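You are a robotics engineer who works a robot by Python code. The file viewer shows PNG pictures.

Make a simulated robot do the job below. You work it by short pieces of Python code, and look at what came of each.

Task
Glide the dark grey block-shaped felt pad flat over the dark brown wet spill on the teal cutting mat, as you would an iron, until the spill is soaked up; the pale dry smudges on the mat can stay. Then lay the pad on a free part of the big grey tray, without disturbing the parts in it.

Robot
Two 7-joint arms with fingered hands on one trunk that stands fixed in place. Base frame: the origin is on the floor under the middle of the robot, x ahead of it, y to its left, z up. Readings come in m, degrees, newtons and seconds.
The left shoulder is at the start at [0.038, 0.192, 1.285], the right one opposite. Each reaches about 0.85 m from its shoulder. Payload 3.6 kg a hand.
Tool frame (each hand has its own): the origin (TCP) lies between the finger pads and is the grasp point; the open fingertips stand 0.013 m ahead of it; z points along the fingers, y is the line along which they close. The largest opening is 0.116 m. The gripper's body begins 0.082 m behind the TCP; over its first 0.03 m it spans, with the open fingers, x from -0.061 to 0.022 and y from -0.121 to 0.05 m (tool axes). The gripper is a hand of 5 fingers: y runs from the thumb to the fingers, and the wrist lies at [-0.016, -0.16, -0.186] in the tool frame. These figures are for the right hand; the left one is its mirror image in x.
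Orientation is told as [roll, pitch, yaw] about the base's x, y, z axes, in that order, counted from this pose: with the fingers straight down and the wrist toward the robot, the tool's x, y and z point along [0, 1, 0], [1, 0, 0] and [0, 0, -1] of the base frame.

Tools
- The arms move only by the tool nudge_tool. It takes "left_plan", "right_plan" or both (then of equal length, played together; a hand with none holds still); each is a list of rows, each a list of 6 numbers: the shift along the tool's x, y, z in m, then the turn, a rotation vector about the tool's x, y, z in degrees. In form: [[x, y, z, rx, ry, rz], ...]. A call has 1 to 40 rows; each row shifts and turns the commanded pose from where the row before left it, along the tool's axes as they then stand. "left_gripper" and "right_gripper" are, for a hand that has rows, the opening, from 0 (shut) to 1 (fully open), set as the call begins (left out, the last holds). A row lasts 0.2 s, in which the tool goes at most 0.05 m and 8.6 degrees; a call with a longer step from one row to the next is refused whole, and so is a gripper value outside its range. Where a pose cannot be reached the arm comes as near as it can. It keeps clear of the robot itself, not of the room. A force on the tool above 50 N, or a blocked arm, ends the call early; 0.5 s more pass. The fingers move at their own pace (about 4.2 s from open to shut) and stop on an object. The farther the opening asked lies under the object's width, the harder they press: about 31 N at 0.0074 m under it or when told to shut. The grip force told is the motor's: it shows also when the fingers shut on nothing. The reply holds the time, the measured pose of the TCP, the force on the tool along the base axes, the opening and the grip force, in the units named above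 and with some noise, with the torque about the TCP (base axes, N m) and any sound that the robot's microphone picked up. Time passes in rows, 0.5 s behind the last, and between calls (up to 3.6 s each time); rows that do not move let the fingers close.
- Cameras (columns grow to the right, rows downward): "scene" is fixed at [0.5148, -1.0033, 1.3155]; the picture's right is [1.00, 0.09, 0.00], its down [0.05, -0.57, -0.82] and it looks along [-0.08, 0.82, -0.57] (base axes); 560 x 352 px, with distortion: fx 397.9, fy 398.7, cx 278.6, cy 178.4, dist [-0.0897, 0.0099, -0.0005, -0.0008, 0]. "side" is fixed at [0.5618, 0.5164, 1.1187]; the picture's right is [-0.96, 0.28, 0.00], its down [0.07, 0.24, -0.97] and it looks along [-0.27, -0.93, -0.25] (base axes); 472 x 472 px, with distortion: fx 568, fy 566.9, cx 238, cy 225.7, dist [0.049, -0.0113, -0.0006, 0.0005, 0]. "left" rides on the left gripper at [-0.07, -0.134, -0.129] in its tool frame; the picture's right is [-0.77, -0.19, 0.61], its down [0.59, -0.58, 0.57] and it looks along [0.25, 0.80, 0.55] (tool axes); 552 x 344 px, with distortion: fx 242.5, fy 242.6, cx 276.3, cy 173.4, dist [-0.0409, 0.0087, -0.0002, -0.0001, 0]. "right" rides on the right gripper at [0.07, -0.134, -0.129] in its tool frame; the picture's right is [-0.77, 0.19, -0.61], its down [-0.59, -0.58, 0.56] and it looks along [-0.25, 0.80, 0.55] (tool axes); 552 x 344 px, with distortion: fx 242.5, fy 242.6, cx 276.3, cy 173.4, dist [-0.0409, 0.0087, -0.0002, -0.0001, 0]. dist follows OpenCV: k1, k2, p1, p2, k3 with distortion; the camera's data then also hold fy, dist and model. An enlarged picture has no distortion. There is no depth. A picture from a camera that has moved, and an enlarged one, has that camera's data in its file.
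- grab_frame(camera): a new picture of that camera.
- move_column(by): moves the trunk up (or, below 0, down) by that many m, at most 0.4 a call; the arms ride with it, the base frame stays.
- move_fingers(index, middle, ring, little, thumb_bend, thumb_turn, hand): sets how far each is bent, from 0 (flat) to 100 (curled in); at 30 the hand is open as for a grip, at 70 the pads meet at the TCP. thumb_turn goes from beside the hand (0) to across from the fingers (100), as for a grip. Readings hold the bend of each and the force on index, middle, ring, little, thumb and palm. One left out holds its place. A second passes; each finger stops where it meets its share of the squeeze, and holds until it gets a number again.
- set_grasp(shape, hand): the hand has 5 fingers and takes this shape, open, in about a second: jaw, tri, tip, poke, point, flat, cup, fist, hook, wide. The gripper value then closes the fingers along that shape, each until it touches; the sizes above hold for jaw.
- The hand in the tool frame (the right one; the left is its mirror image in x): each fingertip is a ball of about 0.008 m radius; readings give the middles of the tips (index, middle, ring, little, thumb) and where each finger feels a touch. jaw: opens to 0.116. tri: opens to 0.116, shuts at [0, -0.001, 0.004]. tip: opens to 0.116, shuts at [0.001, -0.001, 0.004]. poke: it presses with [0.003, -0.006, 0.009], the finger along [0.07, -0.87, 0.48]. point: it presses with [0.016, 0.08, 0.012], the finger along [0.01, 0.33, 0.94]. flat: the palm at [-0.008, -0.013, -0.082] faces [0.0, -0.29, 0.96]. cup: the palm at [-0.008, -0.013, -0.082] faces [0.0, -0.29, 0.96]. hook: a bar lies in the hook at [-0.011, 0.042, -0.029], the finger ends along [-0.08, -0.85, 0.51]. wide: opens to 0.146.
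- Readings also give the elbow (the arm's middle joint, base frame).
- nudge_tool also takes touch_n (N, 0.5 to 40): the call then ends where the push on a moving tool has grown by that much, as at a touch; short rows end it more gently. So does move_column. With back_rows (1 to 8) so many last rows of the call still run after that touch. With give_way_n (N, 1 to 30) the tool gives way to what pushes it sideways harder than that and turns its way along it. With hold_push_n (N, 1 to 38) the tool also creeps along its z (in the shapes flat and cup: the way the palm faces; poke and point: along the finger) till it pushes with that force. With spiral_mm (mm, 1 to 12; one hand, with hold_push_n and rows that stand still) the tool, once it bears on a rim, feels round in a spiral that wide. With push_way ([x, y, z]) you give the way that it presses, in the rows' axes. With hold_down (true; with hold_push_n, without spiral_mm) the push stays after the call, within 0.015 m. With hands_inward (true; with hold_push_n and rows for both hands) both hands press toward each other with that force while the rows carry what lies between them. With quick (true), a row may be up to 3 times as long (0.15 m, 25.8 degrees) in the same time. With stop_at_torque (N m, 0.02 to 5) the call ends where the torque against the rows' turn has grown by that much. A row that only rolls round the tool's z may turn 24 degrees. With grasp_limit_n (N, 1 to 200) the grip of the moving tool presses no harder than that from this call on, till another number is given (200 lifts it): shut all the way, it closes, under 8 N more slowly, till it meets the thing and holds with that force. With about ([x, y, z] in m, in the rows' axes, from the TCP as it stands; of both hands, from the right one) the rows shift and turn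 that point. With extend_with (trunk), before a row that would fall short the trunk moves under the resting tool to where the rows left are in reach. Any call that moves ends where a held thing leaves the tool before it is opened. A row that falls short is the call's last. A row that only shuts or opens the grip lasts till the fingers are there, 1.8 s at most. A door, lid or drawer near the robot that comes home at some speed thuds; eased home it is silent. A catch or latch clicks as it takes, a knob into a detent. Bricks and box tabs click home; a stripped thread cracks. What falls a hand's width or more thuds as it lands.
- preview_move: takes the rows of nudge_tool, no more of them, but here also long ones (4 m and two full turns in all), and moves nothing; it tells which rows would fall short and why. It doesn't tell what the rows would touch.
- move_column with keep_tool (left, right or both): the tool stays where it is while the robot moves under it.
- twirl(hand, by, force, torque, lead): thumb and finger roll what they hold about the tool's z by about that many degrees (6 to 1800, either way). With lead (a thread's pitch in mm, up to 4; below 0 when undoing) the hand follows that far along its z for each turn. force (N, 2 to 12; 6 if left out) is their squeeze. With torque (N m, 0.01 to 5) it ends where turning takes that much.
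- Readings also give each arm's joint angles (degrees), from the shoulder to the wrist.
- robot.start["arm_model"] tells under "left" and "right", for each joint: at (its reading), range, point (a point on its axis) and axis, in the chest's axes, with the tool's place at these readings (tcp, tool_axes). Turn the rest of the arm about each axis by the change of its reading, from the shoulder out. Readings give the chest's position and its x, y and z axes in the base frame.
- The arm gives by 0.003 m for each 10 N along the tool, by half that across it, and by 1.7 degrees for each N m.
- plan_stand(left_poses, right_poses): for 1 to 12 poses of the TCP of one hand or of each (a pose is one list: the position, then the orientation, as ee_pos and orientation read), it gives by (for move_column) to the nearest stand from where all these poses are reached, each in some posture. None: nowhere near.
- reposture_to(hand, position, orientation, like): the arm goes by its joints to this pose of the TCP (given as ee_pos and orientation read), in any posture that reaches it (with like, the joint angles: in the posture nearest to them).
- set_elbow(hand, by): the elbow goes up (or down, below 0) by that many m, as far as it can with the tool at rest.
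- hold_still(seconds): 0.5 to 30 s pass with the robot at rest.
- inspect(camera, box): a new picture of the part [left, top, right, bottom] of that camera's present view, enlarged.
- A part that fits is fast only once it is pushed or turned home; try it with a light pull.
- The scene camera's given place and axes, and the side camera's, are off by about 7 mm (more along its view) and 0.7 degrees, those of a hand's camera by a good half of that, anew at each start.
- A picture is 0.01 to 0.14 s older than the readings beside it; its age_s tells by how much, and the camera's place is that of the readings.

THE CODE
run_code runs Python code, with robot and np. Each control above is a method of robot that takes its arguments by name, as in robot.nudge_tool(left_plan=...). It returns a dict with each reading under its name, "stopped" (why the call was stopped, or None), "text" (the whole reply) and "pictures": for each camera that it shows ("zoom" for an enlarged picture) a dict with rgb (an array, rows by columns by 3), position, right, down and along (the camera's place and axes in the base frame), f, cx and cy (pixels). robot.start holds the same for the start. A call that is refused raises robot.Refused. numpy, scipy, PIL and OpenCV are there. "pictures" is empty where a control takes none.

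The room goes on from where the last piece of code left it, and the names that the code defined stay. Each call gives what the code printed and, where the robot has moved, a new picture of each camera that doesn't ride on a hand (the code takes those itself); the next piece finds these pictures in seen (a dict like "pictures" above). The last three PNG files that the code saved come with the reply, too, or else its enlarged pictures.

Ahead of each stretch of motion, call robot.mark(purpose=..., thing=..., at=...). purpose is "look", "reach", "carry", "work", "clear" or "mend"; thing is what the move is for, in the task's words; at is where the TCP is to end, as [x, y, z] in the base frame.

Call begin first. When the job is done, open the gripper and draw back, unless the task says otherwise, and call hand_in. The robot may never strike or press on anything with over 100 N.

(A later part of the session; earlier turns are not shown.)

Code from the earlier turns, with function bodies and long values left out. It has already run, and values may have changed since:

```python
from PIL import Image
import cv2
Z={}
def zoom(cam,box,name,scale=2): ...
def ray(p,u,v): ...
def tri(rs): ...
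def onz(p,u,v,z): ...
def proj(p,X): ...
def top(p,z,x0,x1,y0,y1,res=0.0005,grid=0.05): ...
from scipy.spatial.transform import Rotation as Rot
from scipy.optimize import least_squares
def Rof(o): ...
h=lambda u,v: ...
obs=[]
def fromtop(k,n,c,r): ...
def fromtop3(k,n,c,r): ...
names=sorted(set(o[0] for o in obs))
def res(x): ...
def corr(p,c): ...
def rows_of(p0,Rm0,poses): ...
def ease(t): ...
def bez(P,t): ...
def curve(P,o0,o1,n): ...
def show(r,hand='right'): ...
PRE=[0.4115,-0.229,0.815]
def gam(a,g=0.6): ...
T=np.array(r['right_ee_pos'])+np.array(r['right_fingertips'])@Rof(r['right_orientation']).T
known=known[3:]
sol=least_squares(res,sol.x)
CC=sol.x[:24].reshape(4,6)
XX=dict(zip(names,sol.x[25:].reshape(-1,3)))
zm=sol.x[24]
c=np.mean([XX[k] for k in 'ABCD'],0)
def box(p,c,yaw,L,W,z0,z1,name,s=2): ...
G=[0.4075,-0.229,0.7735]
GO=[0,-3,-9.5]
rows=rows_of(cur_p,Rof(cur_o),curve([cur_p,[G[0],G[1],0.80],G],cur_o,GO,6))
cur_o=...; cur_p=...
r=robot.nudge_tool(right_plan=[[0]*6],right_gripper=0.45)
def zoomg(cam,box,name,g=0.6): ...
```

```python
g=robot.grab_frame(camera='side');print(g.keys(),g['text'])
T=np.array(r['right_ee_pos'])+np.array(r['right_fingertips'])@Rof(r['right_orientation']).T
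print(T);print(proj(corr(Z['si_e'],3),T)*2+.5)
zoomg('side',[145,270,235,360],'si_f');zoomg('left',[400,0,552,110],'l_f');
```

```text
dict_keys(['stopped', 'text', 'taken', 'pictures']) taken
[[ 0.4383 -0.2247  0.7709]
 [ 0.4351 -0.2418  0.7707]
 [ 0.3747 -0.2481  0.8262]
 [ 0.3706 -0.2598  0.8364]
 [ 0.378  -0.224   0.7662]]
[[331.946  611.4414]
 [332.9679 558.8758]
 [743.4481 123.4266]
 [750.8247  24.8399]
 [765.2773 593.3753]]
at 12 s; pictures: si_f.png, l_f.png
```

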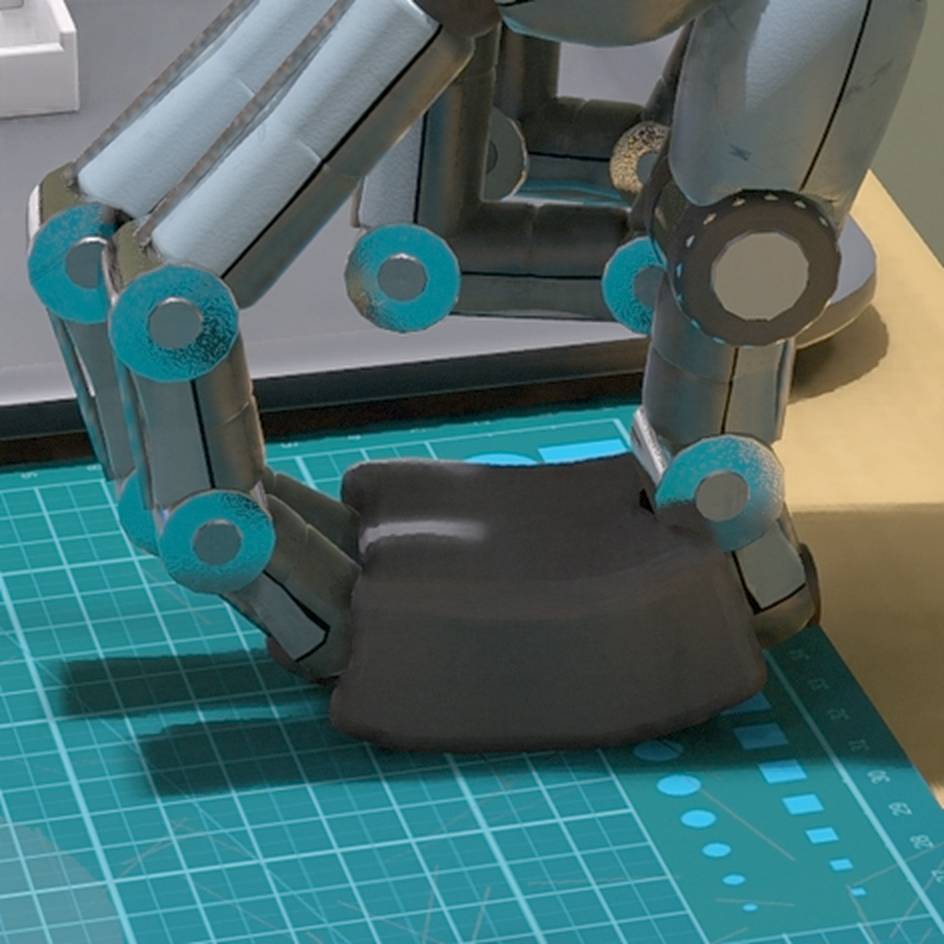

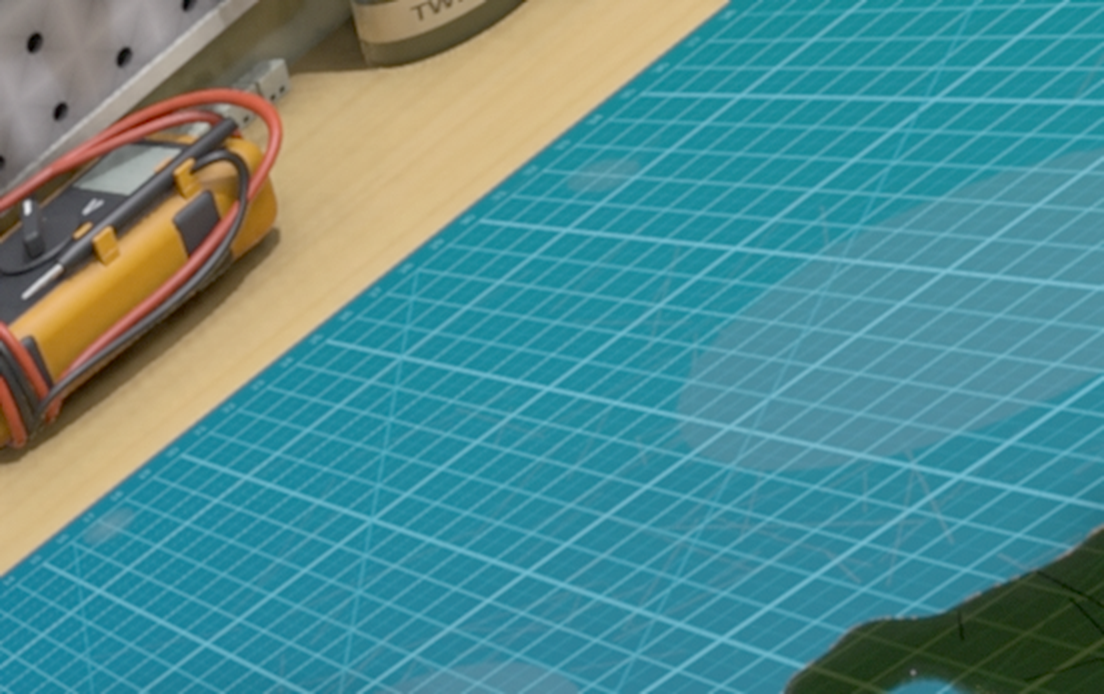

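```python
r=robot.hold_still(seconds=0.5);show(r)
zoomg('side',[145,270,235,360],'si_f');zoomg('scene',[240,150,310,200],'sc_f');
```

```text
stopped None t 12.4
  right_ee_pos [0.4085, -0.2297, 0.7725]
  right_orientation [0.1, -2.9, -9.3]
  right_ft_force [0.7, 0.8, 1.7]
  right_mean force [0.92, 0.38, 1.13]
  right_torque [0.02, -0.01, 0.01]
  right_opening 0.0429
  right_grasp_force 0.9
  right_shape tri
  right_bend [57.0, 57.0, 98.0, 100.0, 54.0, 100.0]
  right_finger forces [0.0, 0.0, 0.0, 0.0, 0.0, 0.0]
  right_fingertips [[0.0108, 0.0268, 0.0051], [-0.0078, 0.0279, 0.0042], [-0.026, -0.0267, -0.0585], [-0.0365, -0.0274, -0.0659], [0.0005, -0.0322, 0.0054]]
  right_joint angles [-16.2, 13.6, -10.4, 108.7, -11.4, -41.2, 28.7]
  right_elbow [-0.0444, -0.2605, 0.9839]
  chest position [0.0113, 0.0003, 1.2849]
at 12 s; pictures: scene, side, si_f.png, sc_f.png
```

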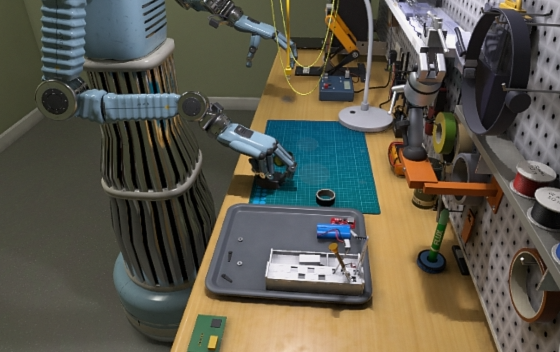

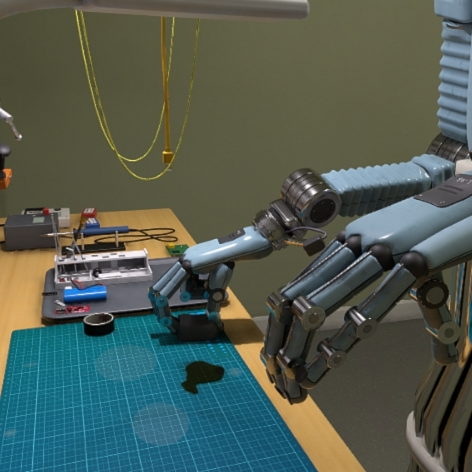

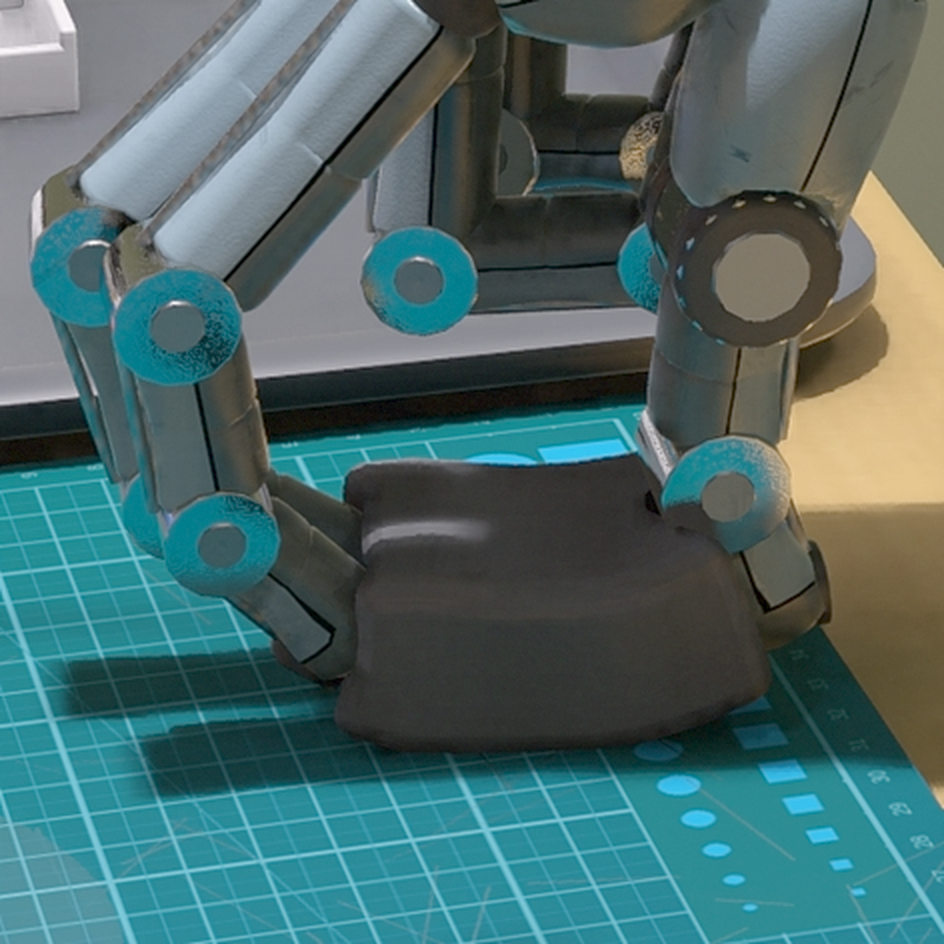

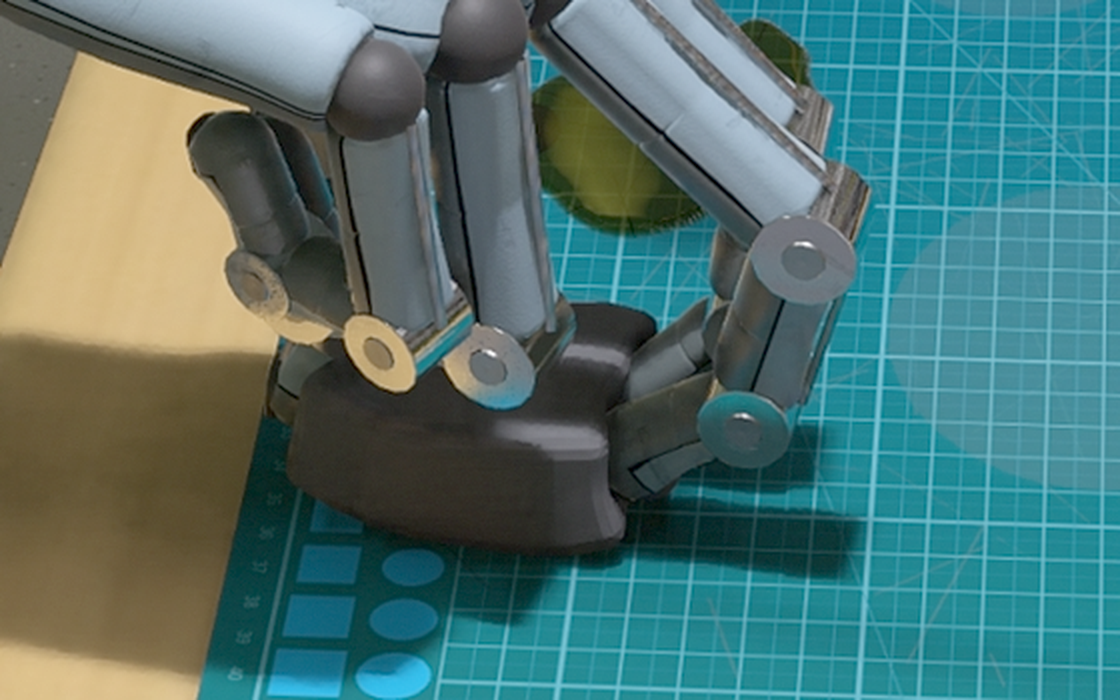

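```python
r=robot.nudge_tool(right_plan=[[0]*6],right_gripper=0.50);show(r)
zoomg('side',[145,270,235,360],'si_f');zoomg('scene',[240,150,310,200],'sc_f');
```

```text
stopped None t 13.5
  right_ee_pos [0.4081, -0.2298, 0.7721]
  right_orientation [0.1, -2.8, -9.3]
  right_ft_force [-0.6, 0.3, 0.2]
  right_mean force [0.09, -0.07, 0.67]
  right_torque [-0.01, -0.01, 0.01]
  right_opening 0.0613
  right_grasp_force 8.6
  right_shape tri
  right_bend [49.0, 49.0, 95.0, 96.0, 49.0, 100.0]
  right_finger forces [0.0, 0.0, 0.0, 0.0, 0.0, 0.0]
  right_fingertips [[0.0095, 0.0389, 0.004], [-0.0096, 0.0388, 0.0045], [-0.0246, -0.0277, -0.0512], [-0.0368, -0.0288, -0.059], [-0.0006, -0.0394, 0.0053]]
  right_joint angles [-16.3, 13.6, -10.4, 108.7, -11.4, -41.2, 28.7]
  right_elbow [-0.0444, -0.2605, 0.9839]
  right joints allow a turn about the tool's z of [10.0, -50.0]
  chest position [0.0112, 0.0003, 1.2849]
at 14 s; pictures: scene, side, si_f.png, sc_f.png
```

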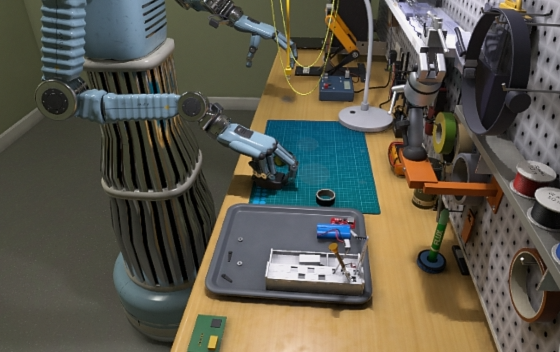

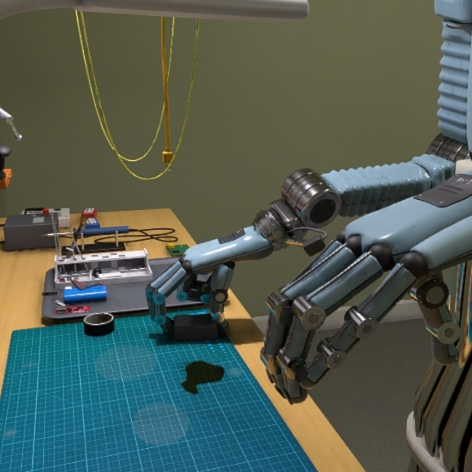

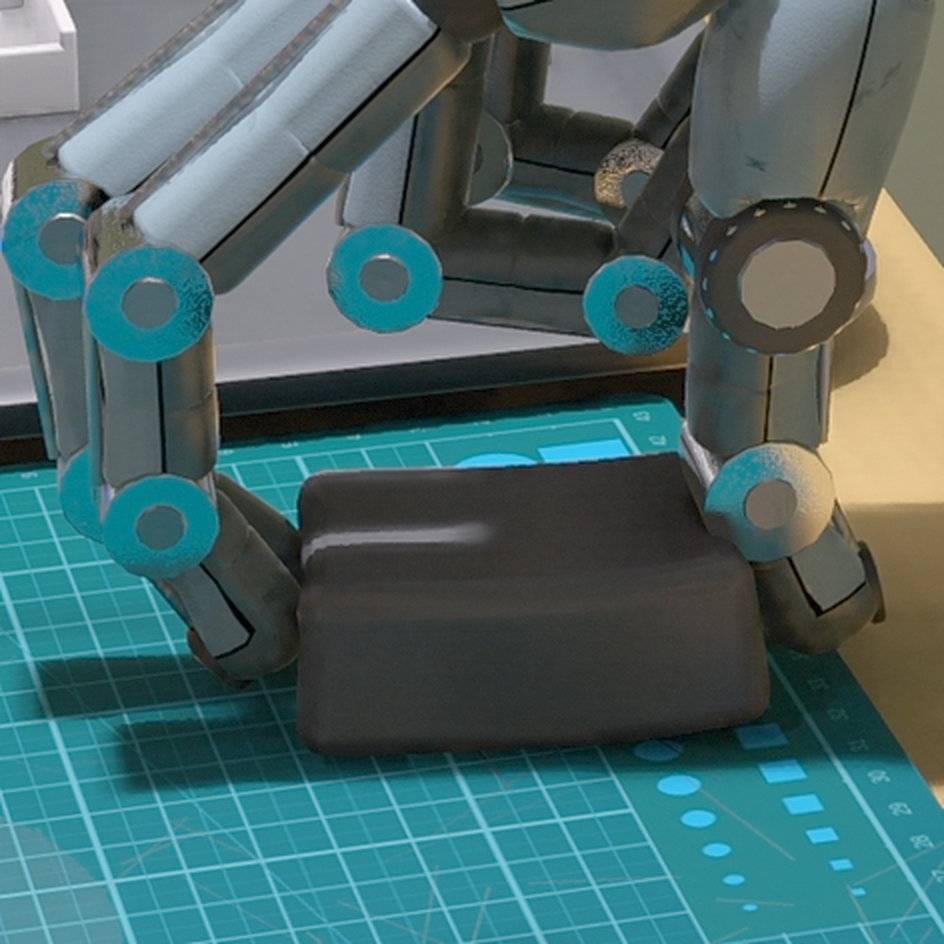

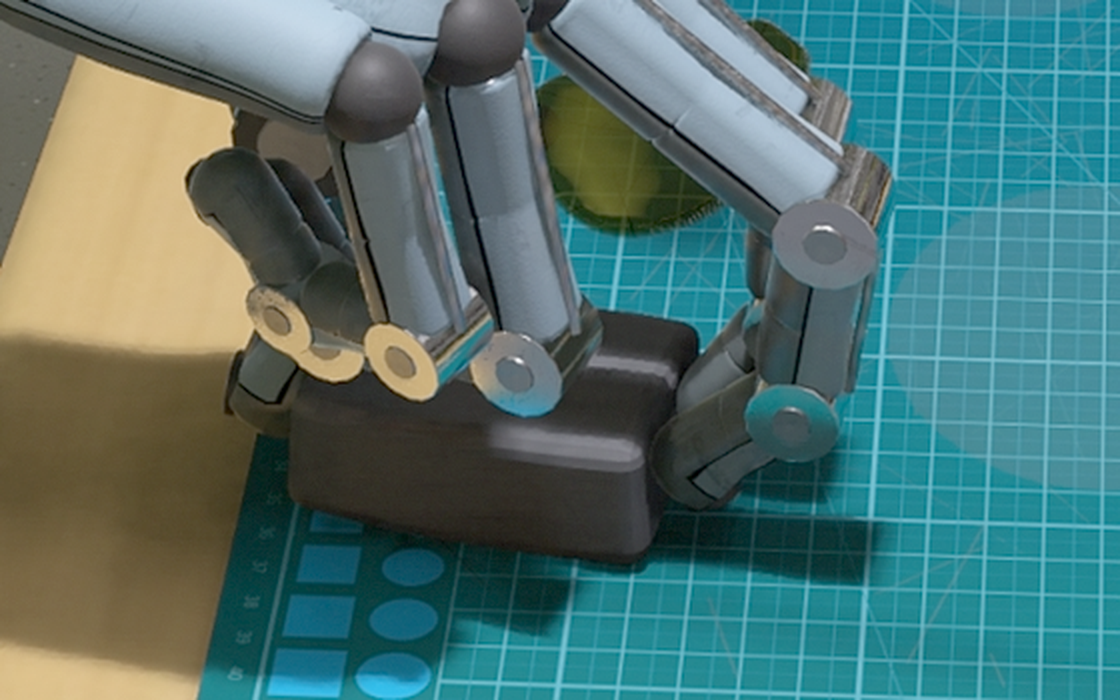

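```python
W0=[0.411,-0.182,0.7718];WO=[0,-1,-9.5]
robot.mark(purpose='work',thing='dark brown wet spill',at=W0)
rows=rows_of(cur_p,Rof(cur_o),curve([cur_p,[cur_p[0],cur_p[1]+0.004,0.7722],W0],cur_o,WO,8))
r=robot.nudge_tool(right_plan=rows+[[0]*6]*2,right_gripper=0.455);show(r)
if r['stopped'] is None: cur_p=np.array(W0);cur_o=WO
zoomg('side',[145,280,235,370],'si_f');zoomg('scene',[240,140,310,190],'sc_f');
```

```text
stopped None t 15.7
  right_ee_pos [0.4102, -0.1819, 0.7706]
  right_orientation [-0.2, -1.1, -9.4]
  right_ft_force [-0.1, -1.0, 1.3]
  right_mean force [-0.16, -0.42, 1.48]
  right_torque [-0.04, 0.01, -0.01]
  right_opening 0.0388
  right_grasp_force 1.2
  right_shape tri
  right_bend [57.0, 56.0, 96.0, 97.0, 56.0, 100.0]
  right_finger forces [0.0, 0.0, 0.0, 0.0, 0.0, 0.1]
  right_fingertips [[0.0095, 0.0255, 0.0049], [-0.0088, 0.0276, 0.0053], [-0.0247, -0.0262, -0.0532], [-0.0368, -0.0285, -0.0616], [-0.0001, -0.0279, 0.0045]]
  right_joint angles [-13.1, 13.0, -18.4, 108.4, -19.8, -47.8, 37.7]
  right_elbow [-0.0248, -0.2549, 0.9842]
  right joints allow a turn about the tool's z of [20.0, -50.0]
  chest position [0.0111, 0.0003, 1.2855]
at 16 s; pictures: scene, side, si_f.png, sc_f.png
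```

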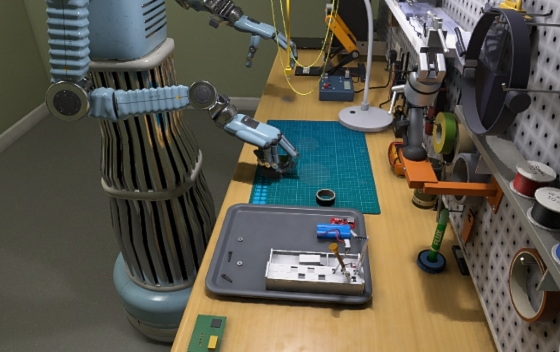

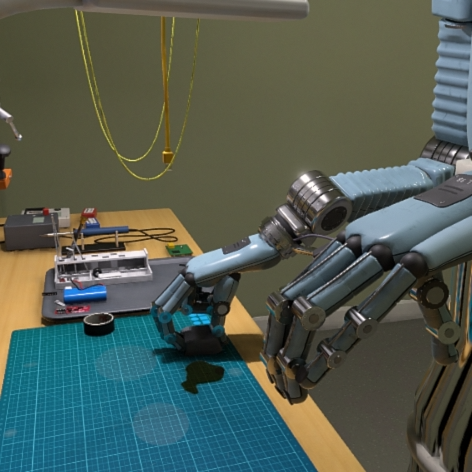

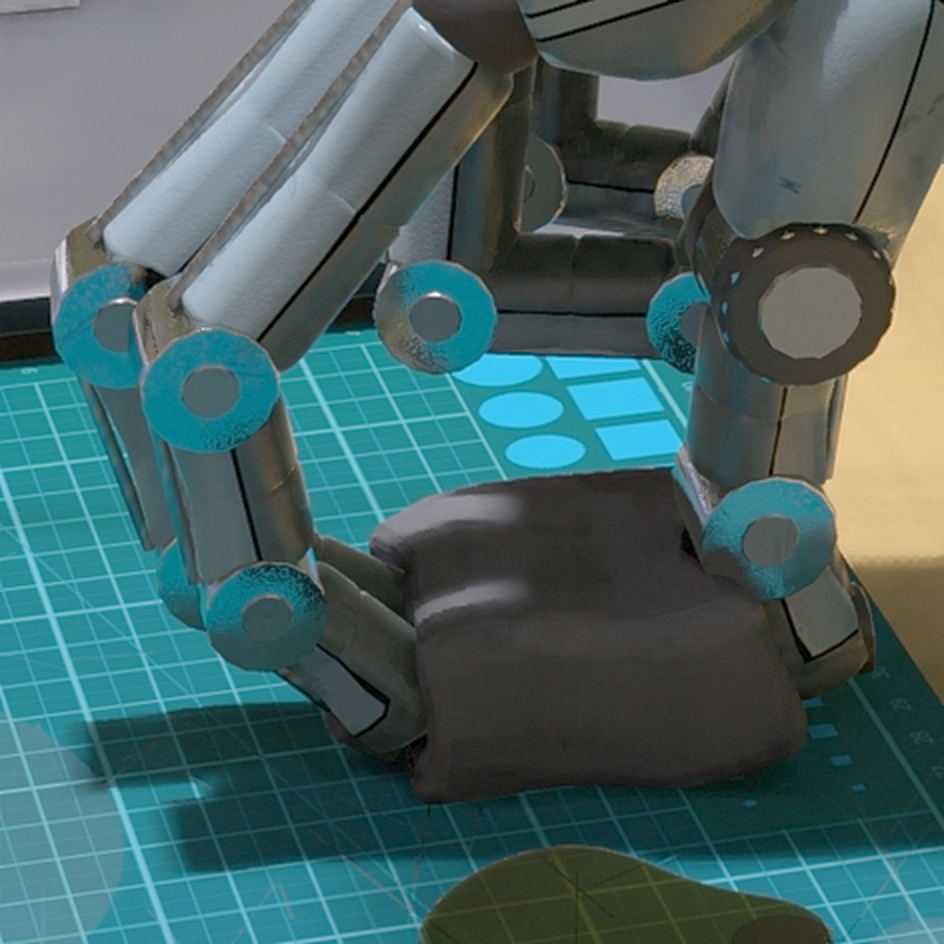

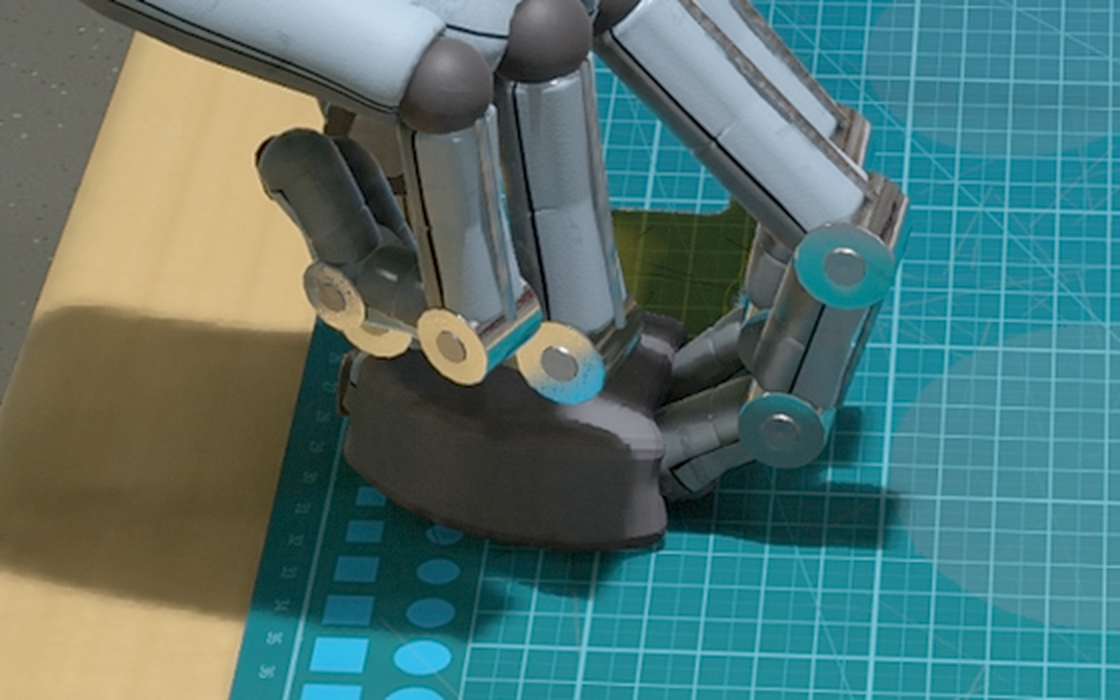

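```python
robot.mark(purpose='mend',thing='dark grey felt pad',at=W0)
r=robot.move_fingers(index=52.5,middle=52.5,thumb_bend=52,hand='right');show(r)
zoomg('side',[145,280,235,370],'si_f');zoomg('scene',[240,140,310,190],'sc_f');zoomg('right',[120,140,340,310],'r_f');
```

```text
stopped None t 16.6
  right_ee_pos [0.4101, -0.1817, 0.7705]
  right_orientation [-0.1, -1.1, -9.3]
  right_ft_force [-0.2, -0.4, 0.0]
  right_mean force [-0.38, -0.17, 1.05]
  right_torque [-0.03, -0.02, 0.0]
  right_opening 0.055
  right_grasp_force 0.1
  right_shape fingers
  right_bend [52.0, 51.0, 96.0, 97.0, 52.0, 100.0]
  right_finger forces [0.0, 0.0, 0.1, 0.1, 0.0, 0.0]
  right_fingertips [[0.0076, 0.0342, 0.0042], [-0.0103, 0.0342, 0.004], [-0.0247, -0.0262, -0.0532], [-0.0368, -0.0285, -0.0616], [-0.0019, -0.0349, 0.0049]]
  right_joint angles [-13.1, 13.0, -18.4, 108.4, -19.7, -47.8, 37.6]
  right_elbow [-0.0248, -0.2549, 0.9842]
  chest position [0.0111, 0.0003, 1.2855]
at 17 s; pictures: scene, side, si_f.png, sc_f.png, r_f.png
```

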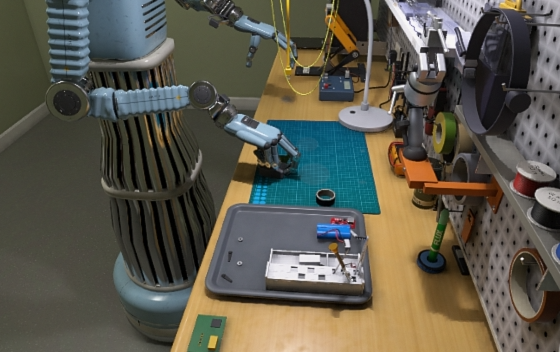

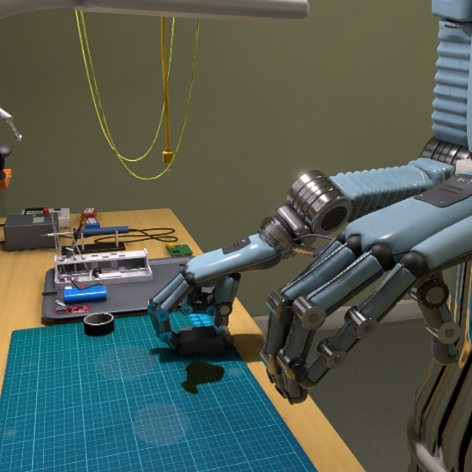

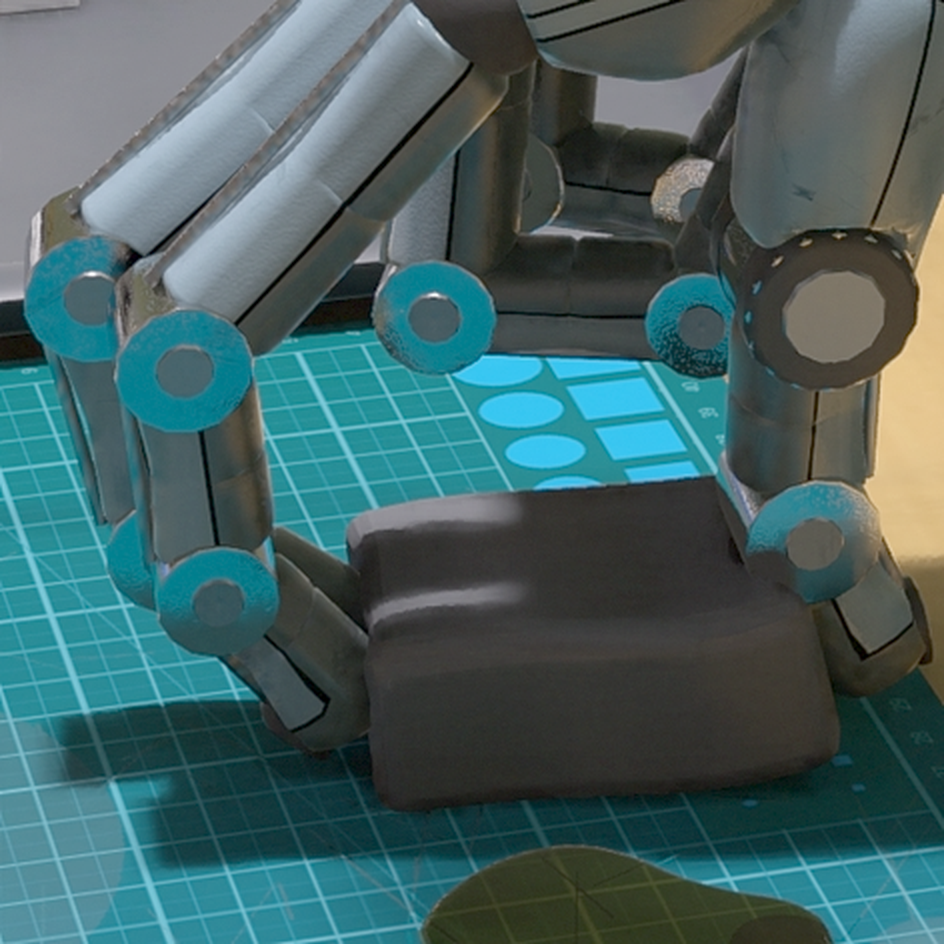

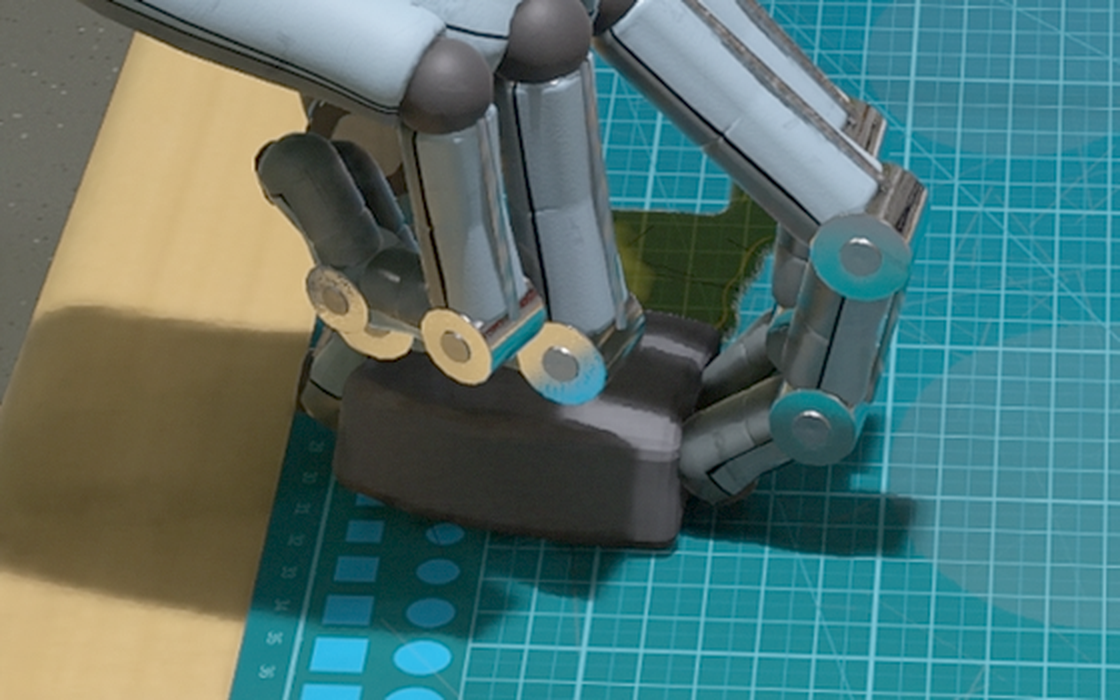

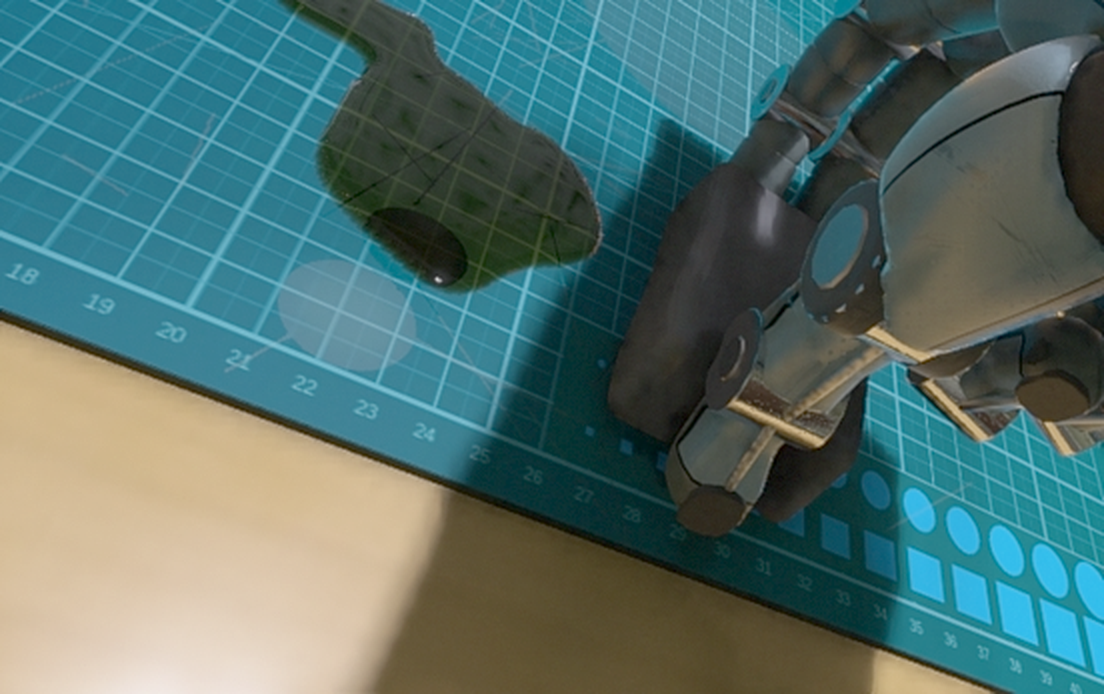

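```python
from scipy.interpolate import CubicSpline,PchipInterpolator
def glide(P,speed,o0,o1=None,ramp=3):
    P=np.array(P,float);d=np.r_[0,np.cumsum(np.linalg.norm(np.diff(P,axis=0),axis=1))]
    f=PchipInterpolator(d,P);n=int(np.ceil(d[-1]/(speed*0.2)))+ramp
    w=np.minimum(1,np.minimum(np.arange(1,n+1),np.arange(n,0,-1))/(ramp+1.));s=np.cumsum(w)/w.sum()
    Ra=Rof(o0);rv=Rot.from_matrix(Ra.T@Rof(o1 if o1 is not None else o0)).as_rotvec()
    return rows_of(P[0],Ra,[(f(a*d[-1]),Ra@Rot.from_rotvec(rv*a).as_matrix()) for a in s])
zw=0.7716
W1=[0.424,-0.046,zw]
rows=glide([cur_p,[0.412,-0.15,zw],[0.412,-0.085,zw],[0.415,-0.06,zw],W1],0.04,cur_o)
print(len(rows))
robot.mark(purpose='work',thing='dark brown wet spill',at=W1)
r=robot.nudge_tool(right_plan=rows);show(r)
if r['stopped'] is None: cur_p=np.array(W1)
zoomg('side',[150,320,270,440],'si_f');zoomg('scene',[240,125,320,180],'sc_f');zoomg('right',[180,140,440,344],'r_f');
```

```text
21
stopped None t 21.1
  right_ee_pos [0.4242, -0.0462, 0.7714]
  right_orientation [-0.1, -1.1, -9.4]
  right_ft_force [-0.3, -0.6, 0.9]
  right_torque [0.0, 0.02, -0.02]
  right_opening 0.0553
  right_grasp_force 0.1
  right_shape fingers
  right_bend [52.0, 51.0, 96.0, 97.0, 52.0, 100.0]
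  right_finger forces [0.0, 0.0, 0.0, 0.1, 0.1, 0.1]
  right_fingertips [[0.0076, 0.0342, 0.0042], [-0.0103, 0.0342, 0.004], [-0.0247, -0.0262, -0.0532], [-0.0368, -0.0285, -0.0616], [-0.0019, -0.0349, 0.0049]]
  right_joint angles [3.5, 13.0, -45.1, 100.1, -33.4, -66.6, 65.3]
  right_elbow [0.0582, -0.242, 0.9769]
  right joints allow a turn about the tool's z of [20.0, -140.0]
  chest position [0.0114, 0.0004, 1.2848]
at 21 s; pictures: scene, side, si_f.png, sc_f.png, r_f.png
```

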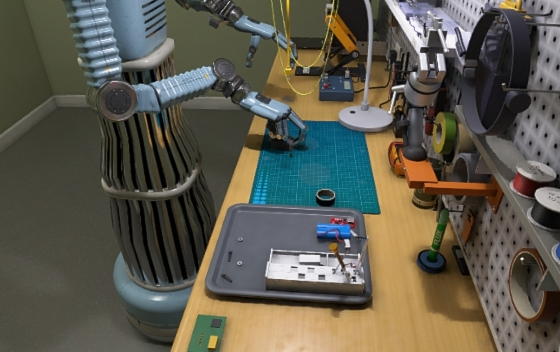

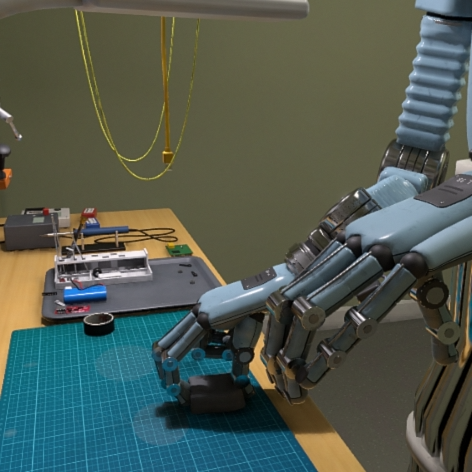

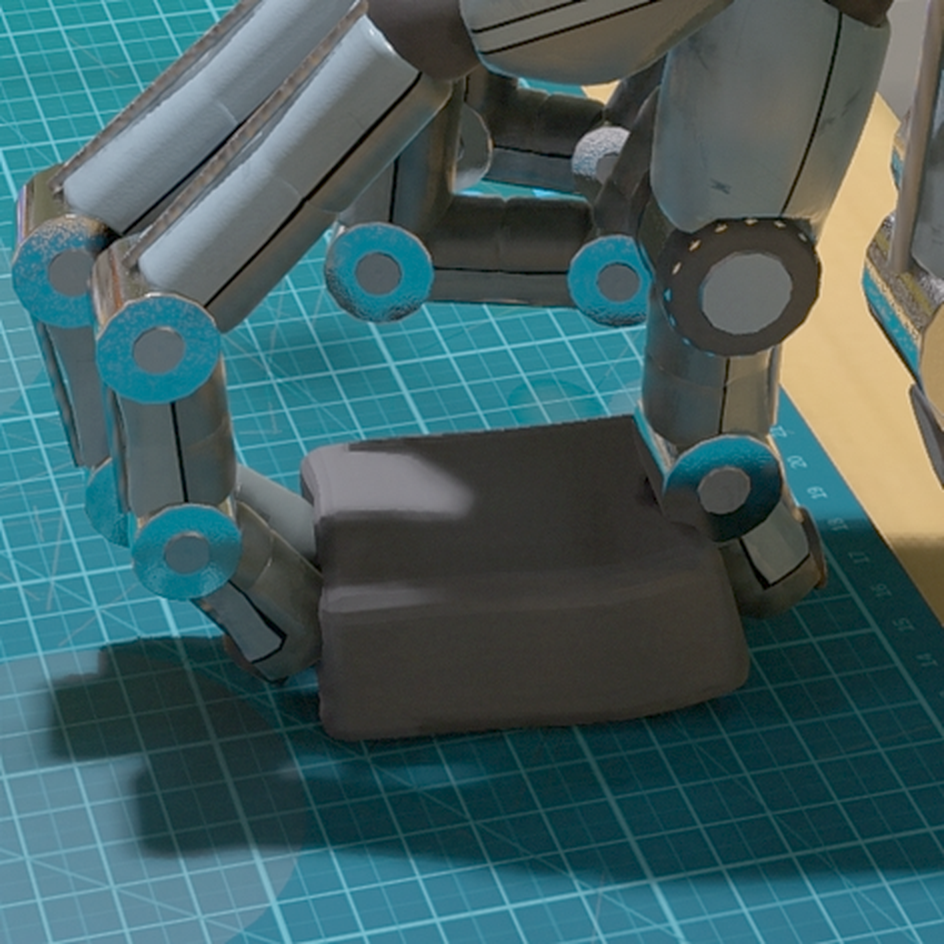

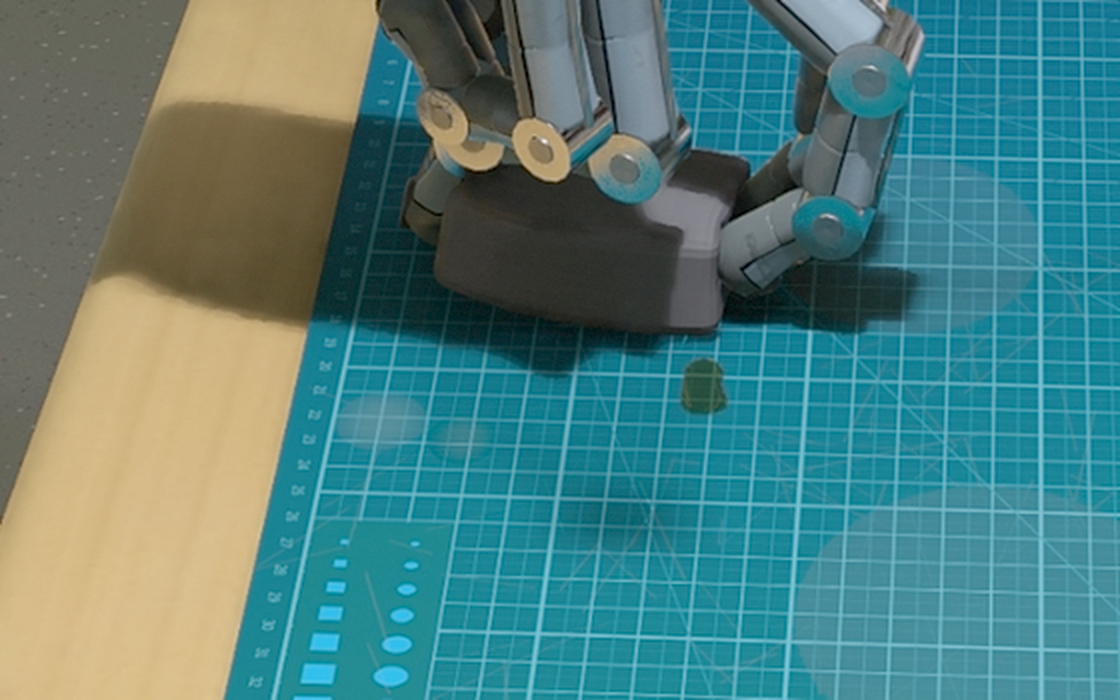

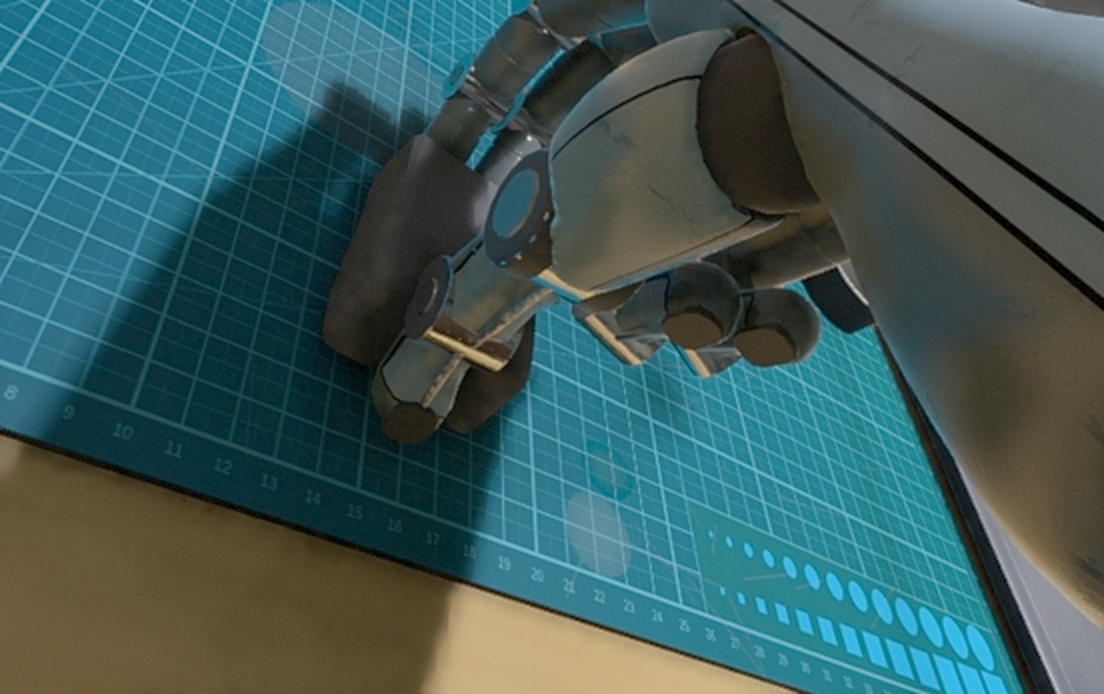

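```python
p=zoomg('scene',[258,145,306,175],'sc_g',0.8)
q=zoomg('right',[300,250,400,320],'r_g',0.8)
s_=robot.inspect(camera='side',box=[170,335,249,414])['pictures']['zoom']
a=[top(corr(Z['sc_a'],0),zm,0.37,0.48,-0.18,-0.06,0.00025,0.0),top(corr(p,0),zm,0.37,0.48,-0.18,-0.06,0.00025,0.0)]
b=[top(corr(Z['si_a'],3),zm,0.37,0.48,-0.18,-0.06,0.00025,0.0),top(corr(s_,3),zm,0.37,0.48,-0.18,-0.06,0.00025,0.0)]
Image.fromarray(gam(np.vstack([np.hstack(a),np.hstack(b)]),0.8)).save('cmp.png')
for uv in [(703,386),(460,440),(610,530),(380,420)]: print(onz(corr(Z['sc_f'],0),*h(*uv),zm))
```

```text
[ 0.4505 -0.0914  0.7547]
[ 0.4014 -0.1171  0.7547]
[ 0.4357 -0.1488  0.7547]
[ 0.3838 -0.1106  0.7547]
at 21 s; pictures: sc_g.png, r_g.png, cmp.png
```

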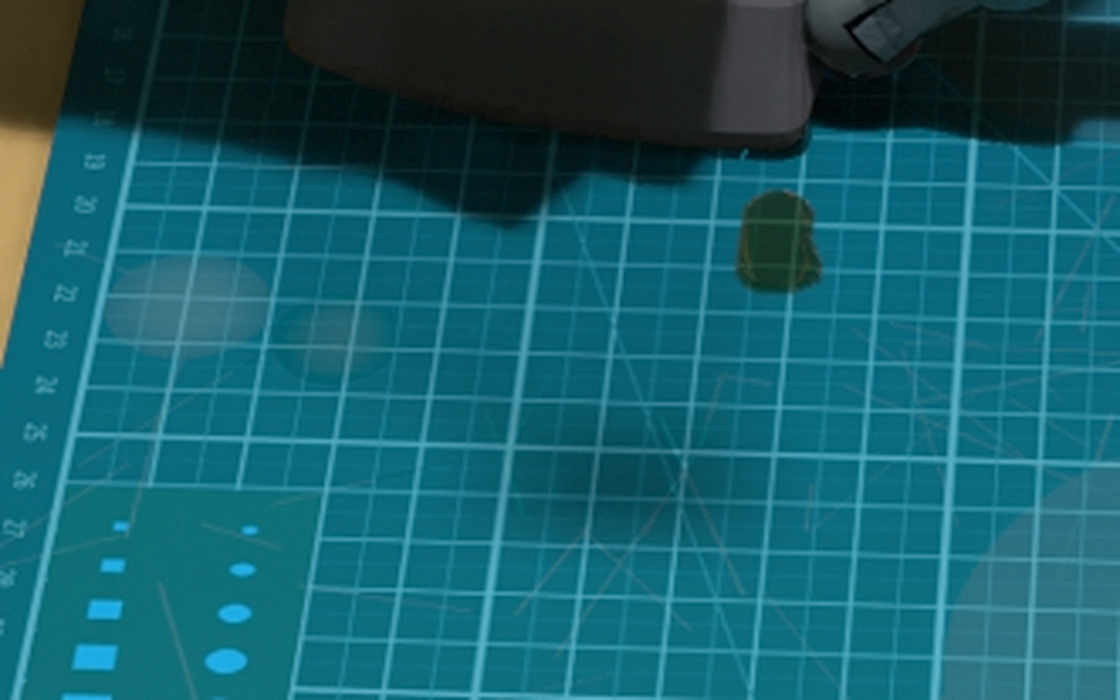

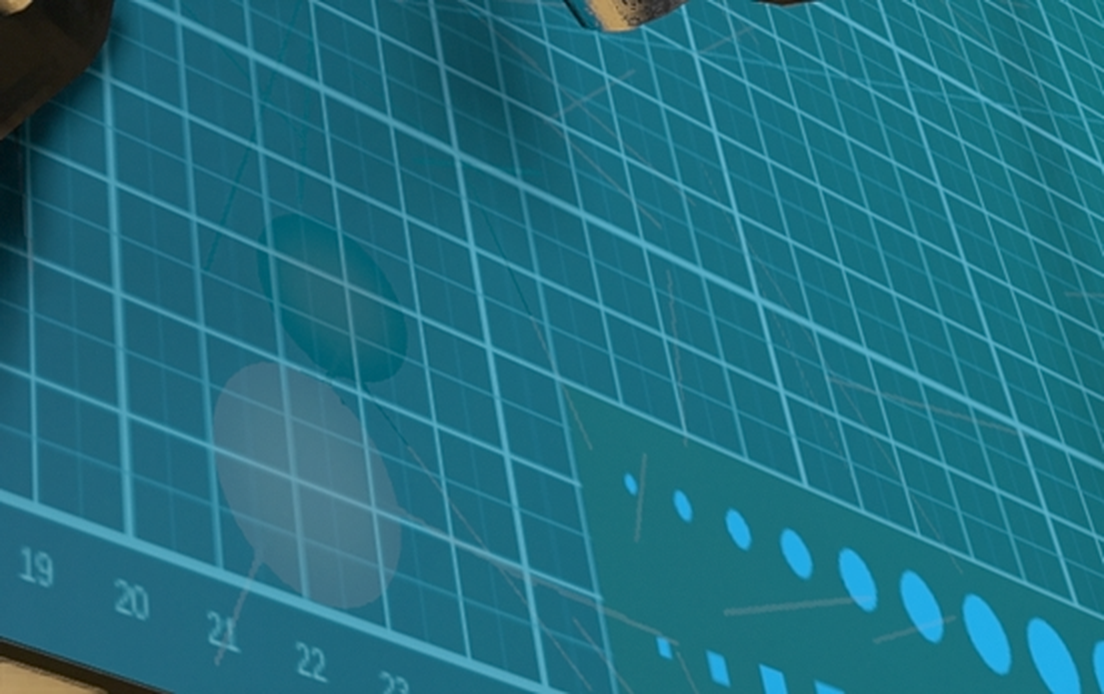

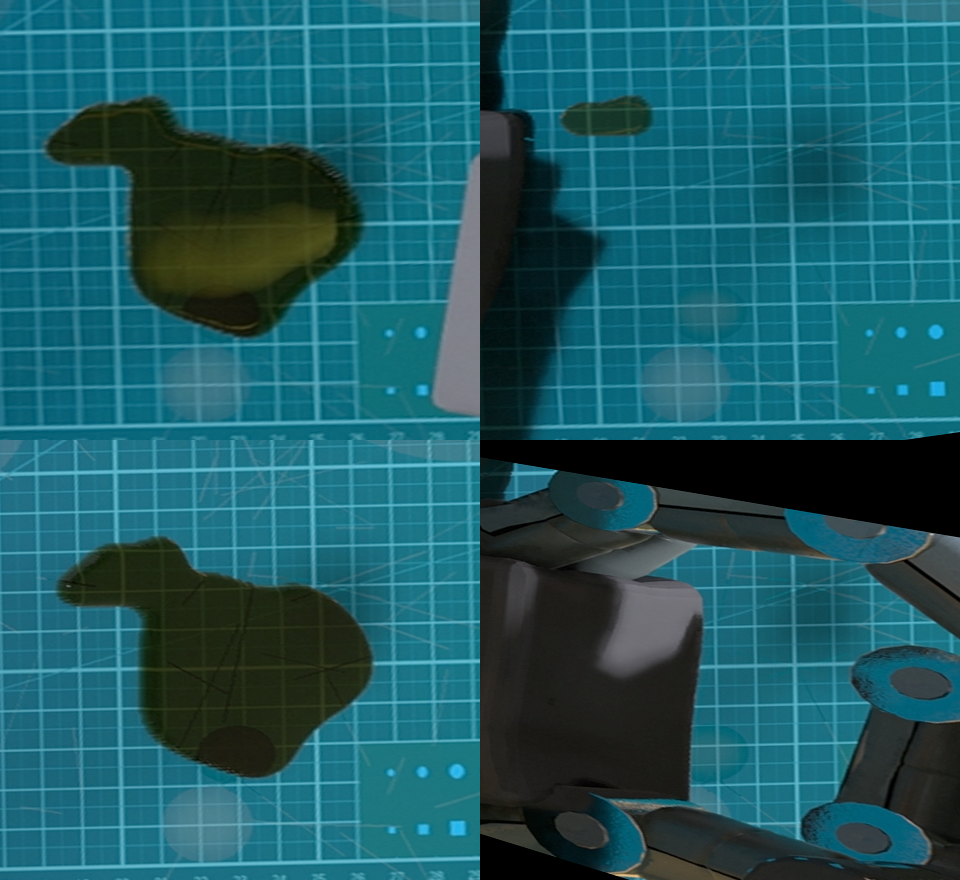

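```python
W2=[0.433,-0.182,zw]
rows=glide([cur_p,[0.433,-0.051,zw],[0.439,-0.072,zw],[0.439,-0.12,zw],W2],0.04,cur_o)
print(len(rows))
robot.mark(purpose='work',thing='dark brown wet spill',at=W2)
r=robot.nudge_tool(right_plan=rows);show(r)
if r['stopped'] is None: cur_p=np.array(W2)
zoomg('side',[130,310,270,450],'si_f',0.8);zoomg('scene',[240,125,330,190],'sc_f',0.8);zoomg('right',[0,90,310,310],'r_f',0.8);
```

```text
21
stopped None t 25.6
  right_ee_pos [0.4324, -0.1815, 0.7716]
  right_orientation [-0.1, -1.1, -9.3]
  right_ft_force [0.3, -0.1, 0.9]
  right_torque [0.02, 0.03, -0.01]
  right_opening 0.0554
  right_grasp_force 0.1
  right_shape fingers
  right_bend [52.0, 51.0, 96.0, 97.0, 52.0, 100.0]
  right_finger forces [0.0, 0.0, 0.1, 0.1, 0.0, 0.0]
  right_fingertips [[0.0076, 0.0342, 0.0042], [-0.0103, 0.0342, 0.004], [-0.0247, -0.0262, -0.0532], [-0.0368, -0.0285, -0.0616], [-0.0019, -0.0349, 0.0049]]
  right_joint angles [-0.8, 31.2, -35.9, 106.3, -19.8, -55.9, 63.7]
  right_elbow [0.0412, -0.3396, 1.0055]
  right joints allow a turn about the tool's z of [120.0, -130.0]
  chest position [0.0112, 0.0002, 1.2854]
at 26 s; pictures: scene, side, si_f.png, sc_f.png, r_f.png
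```

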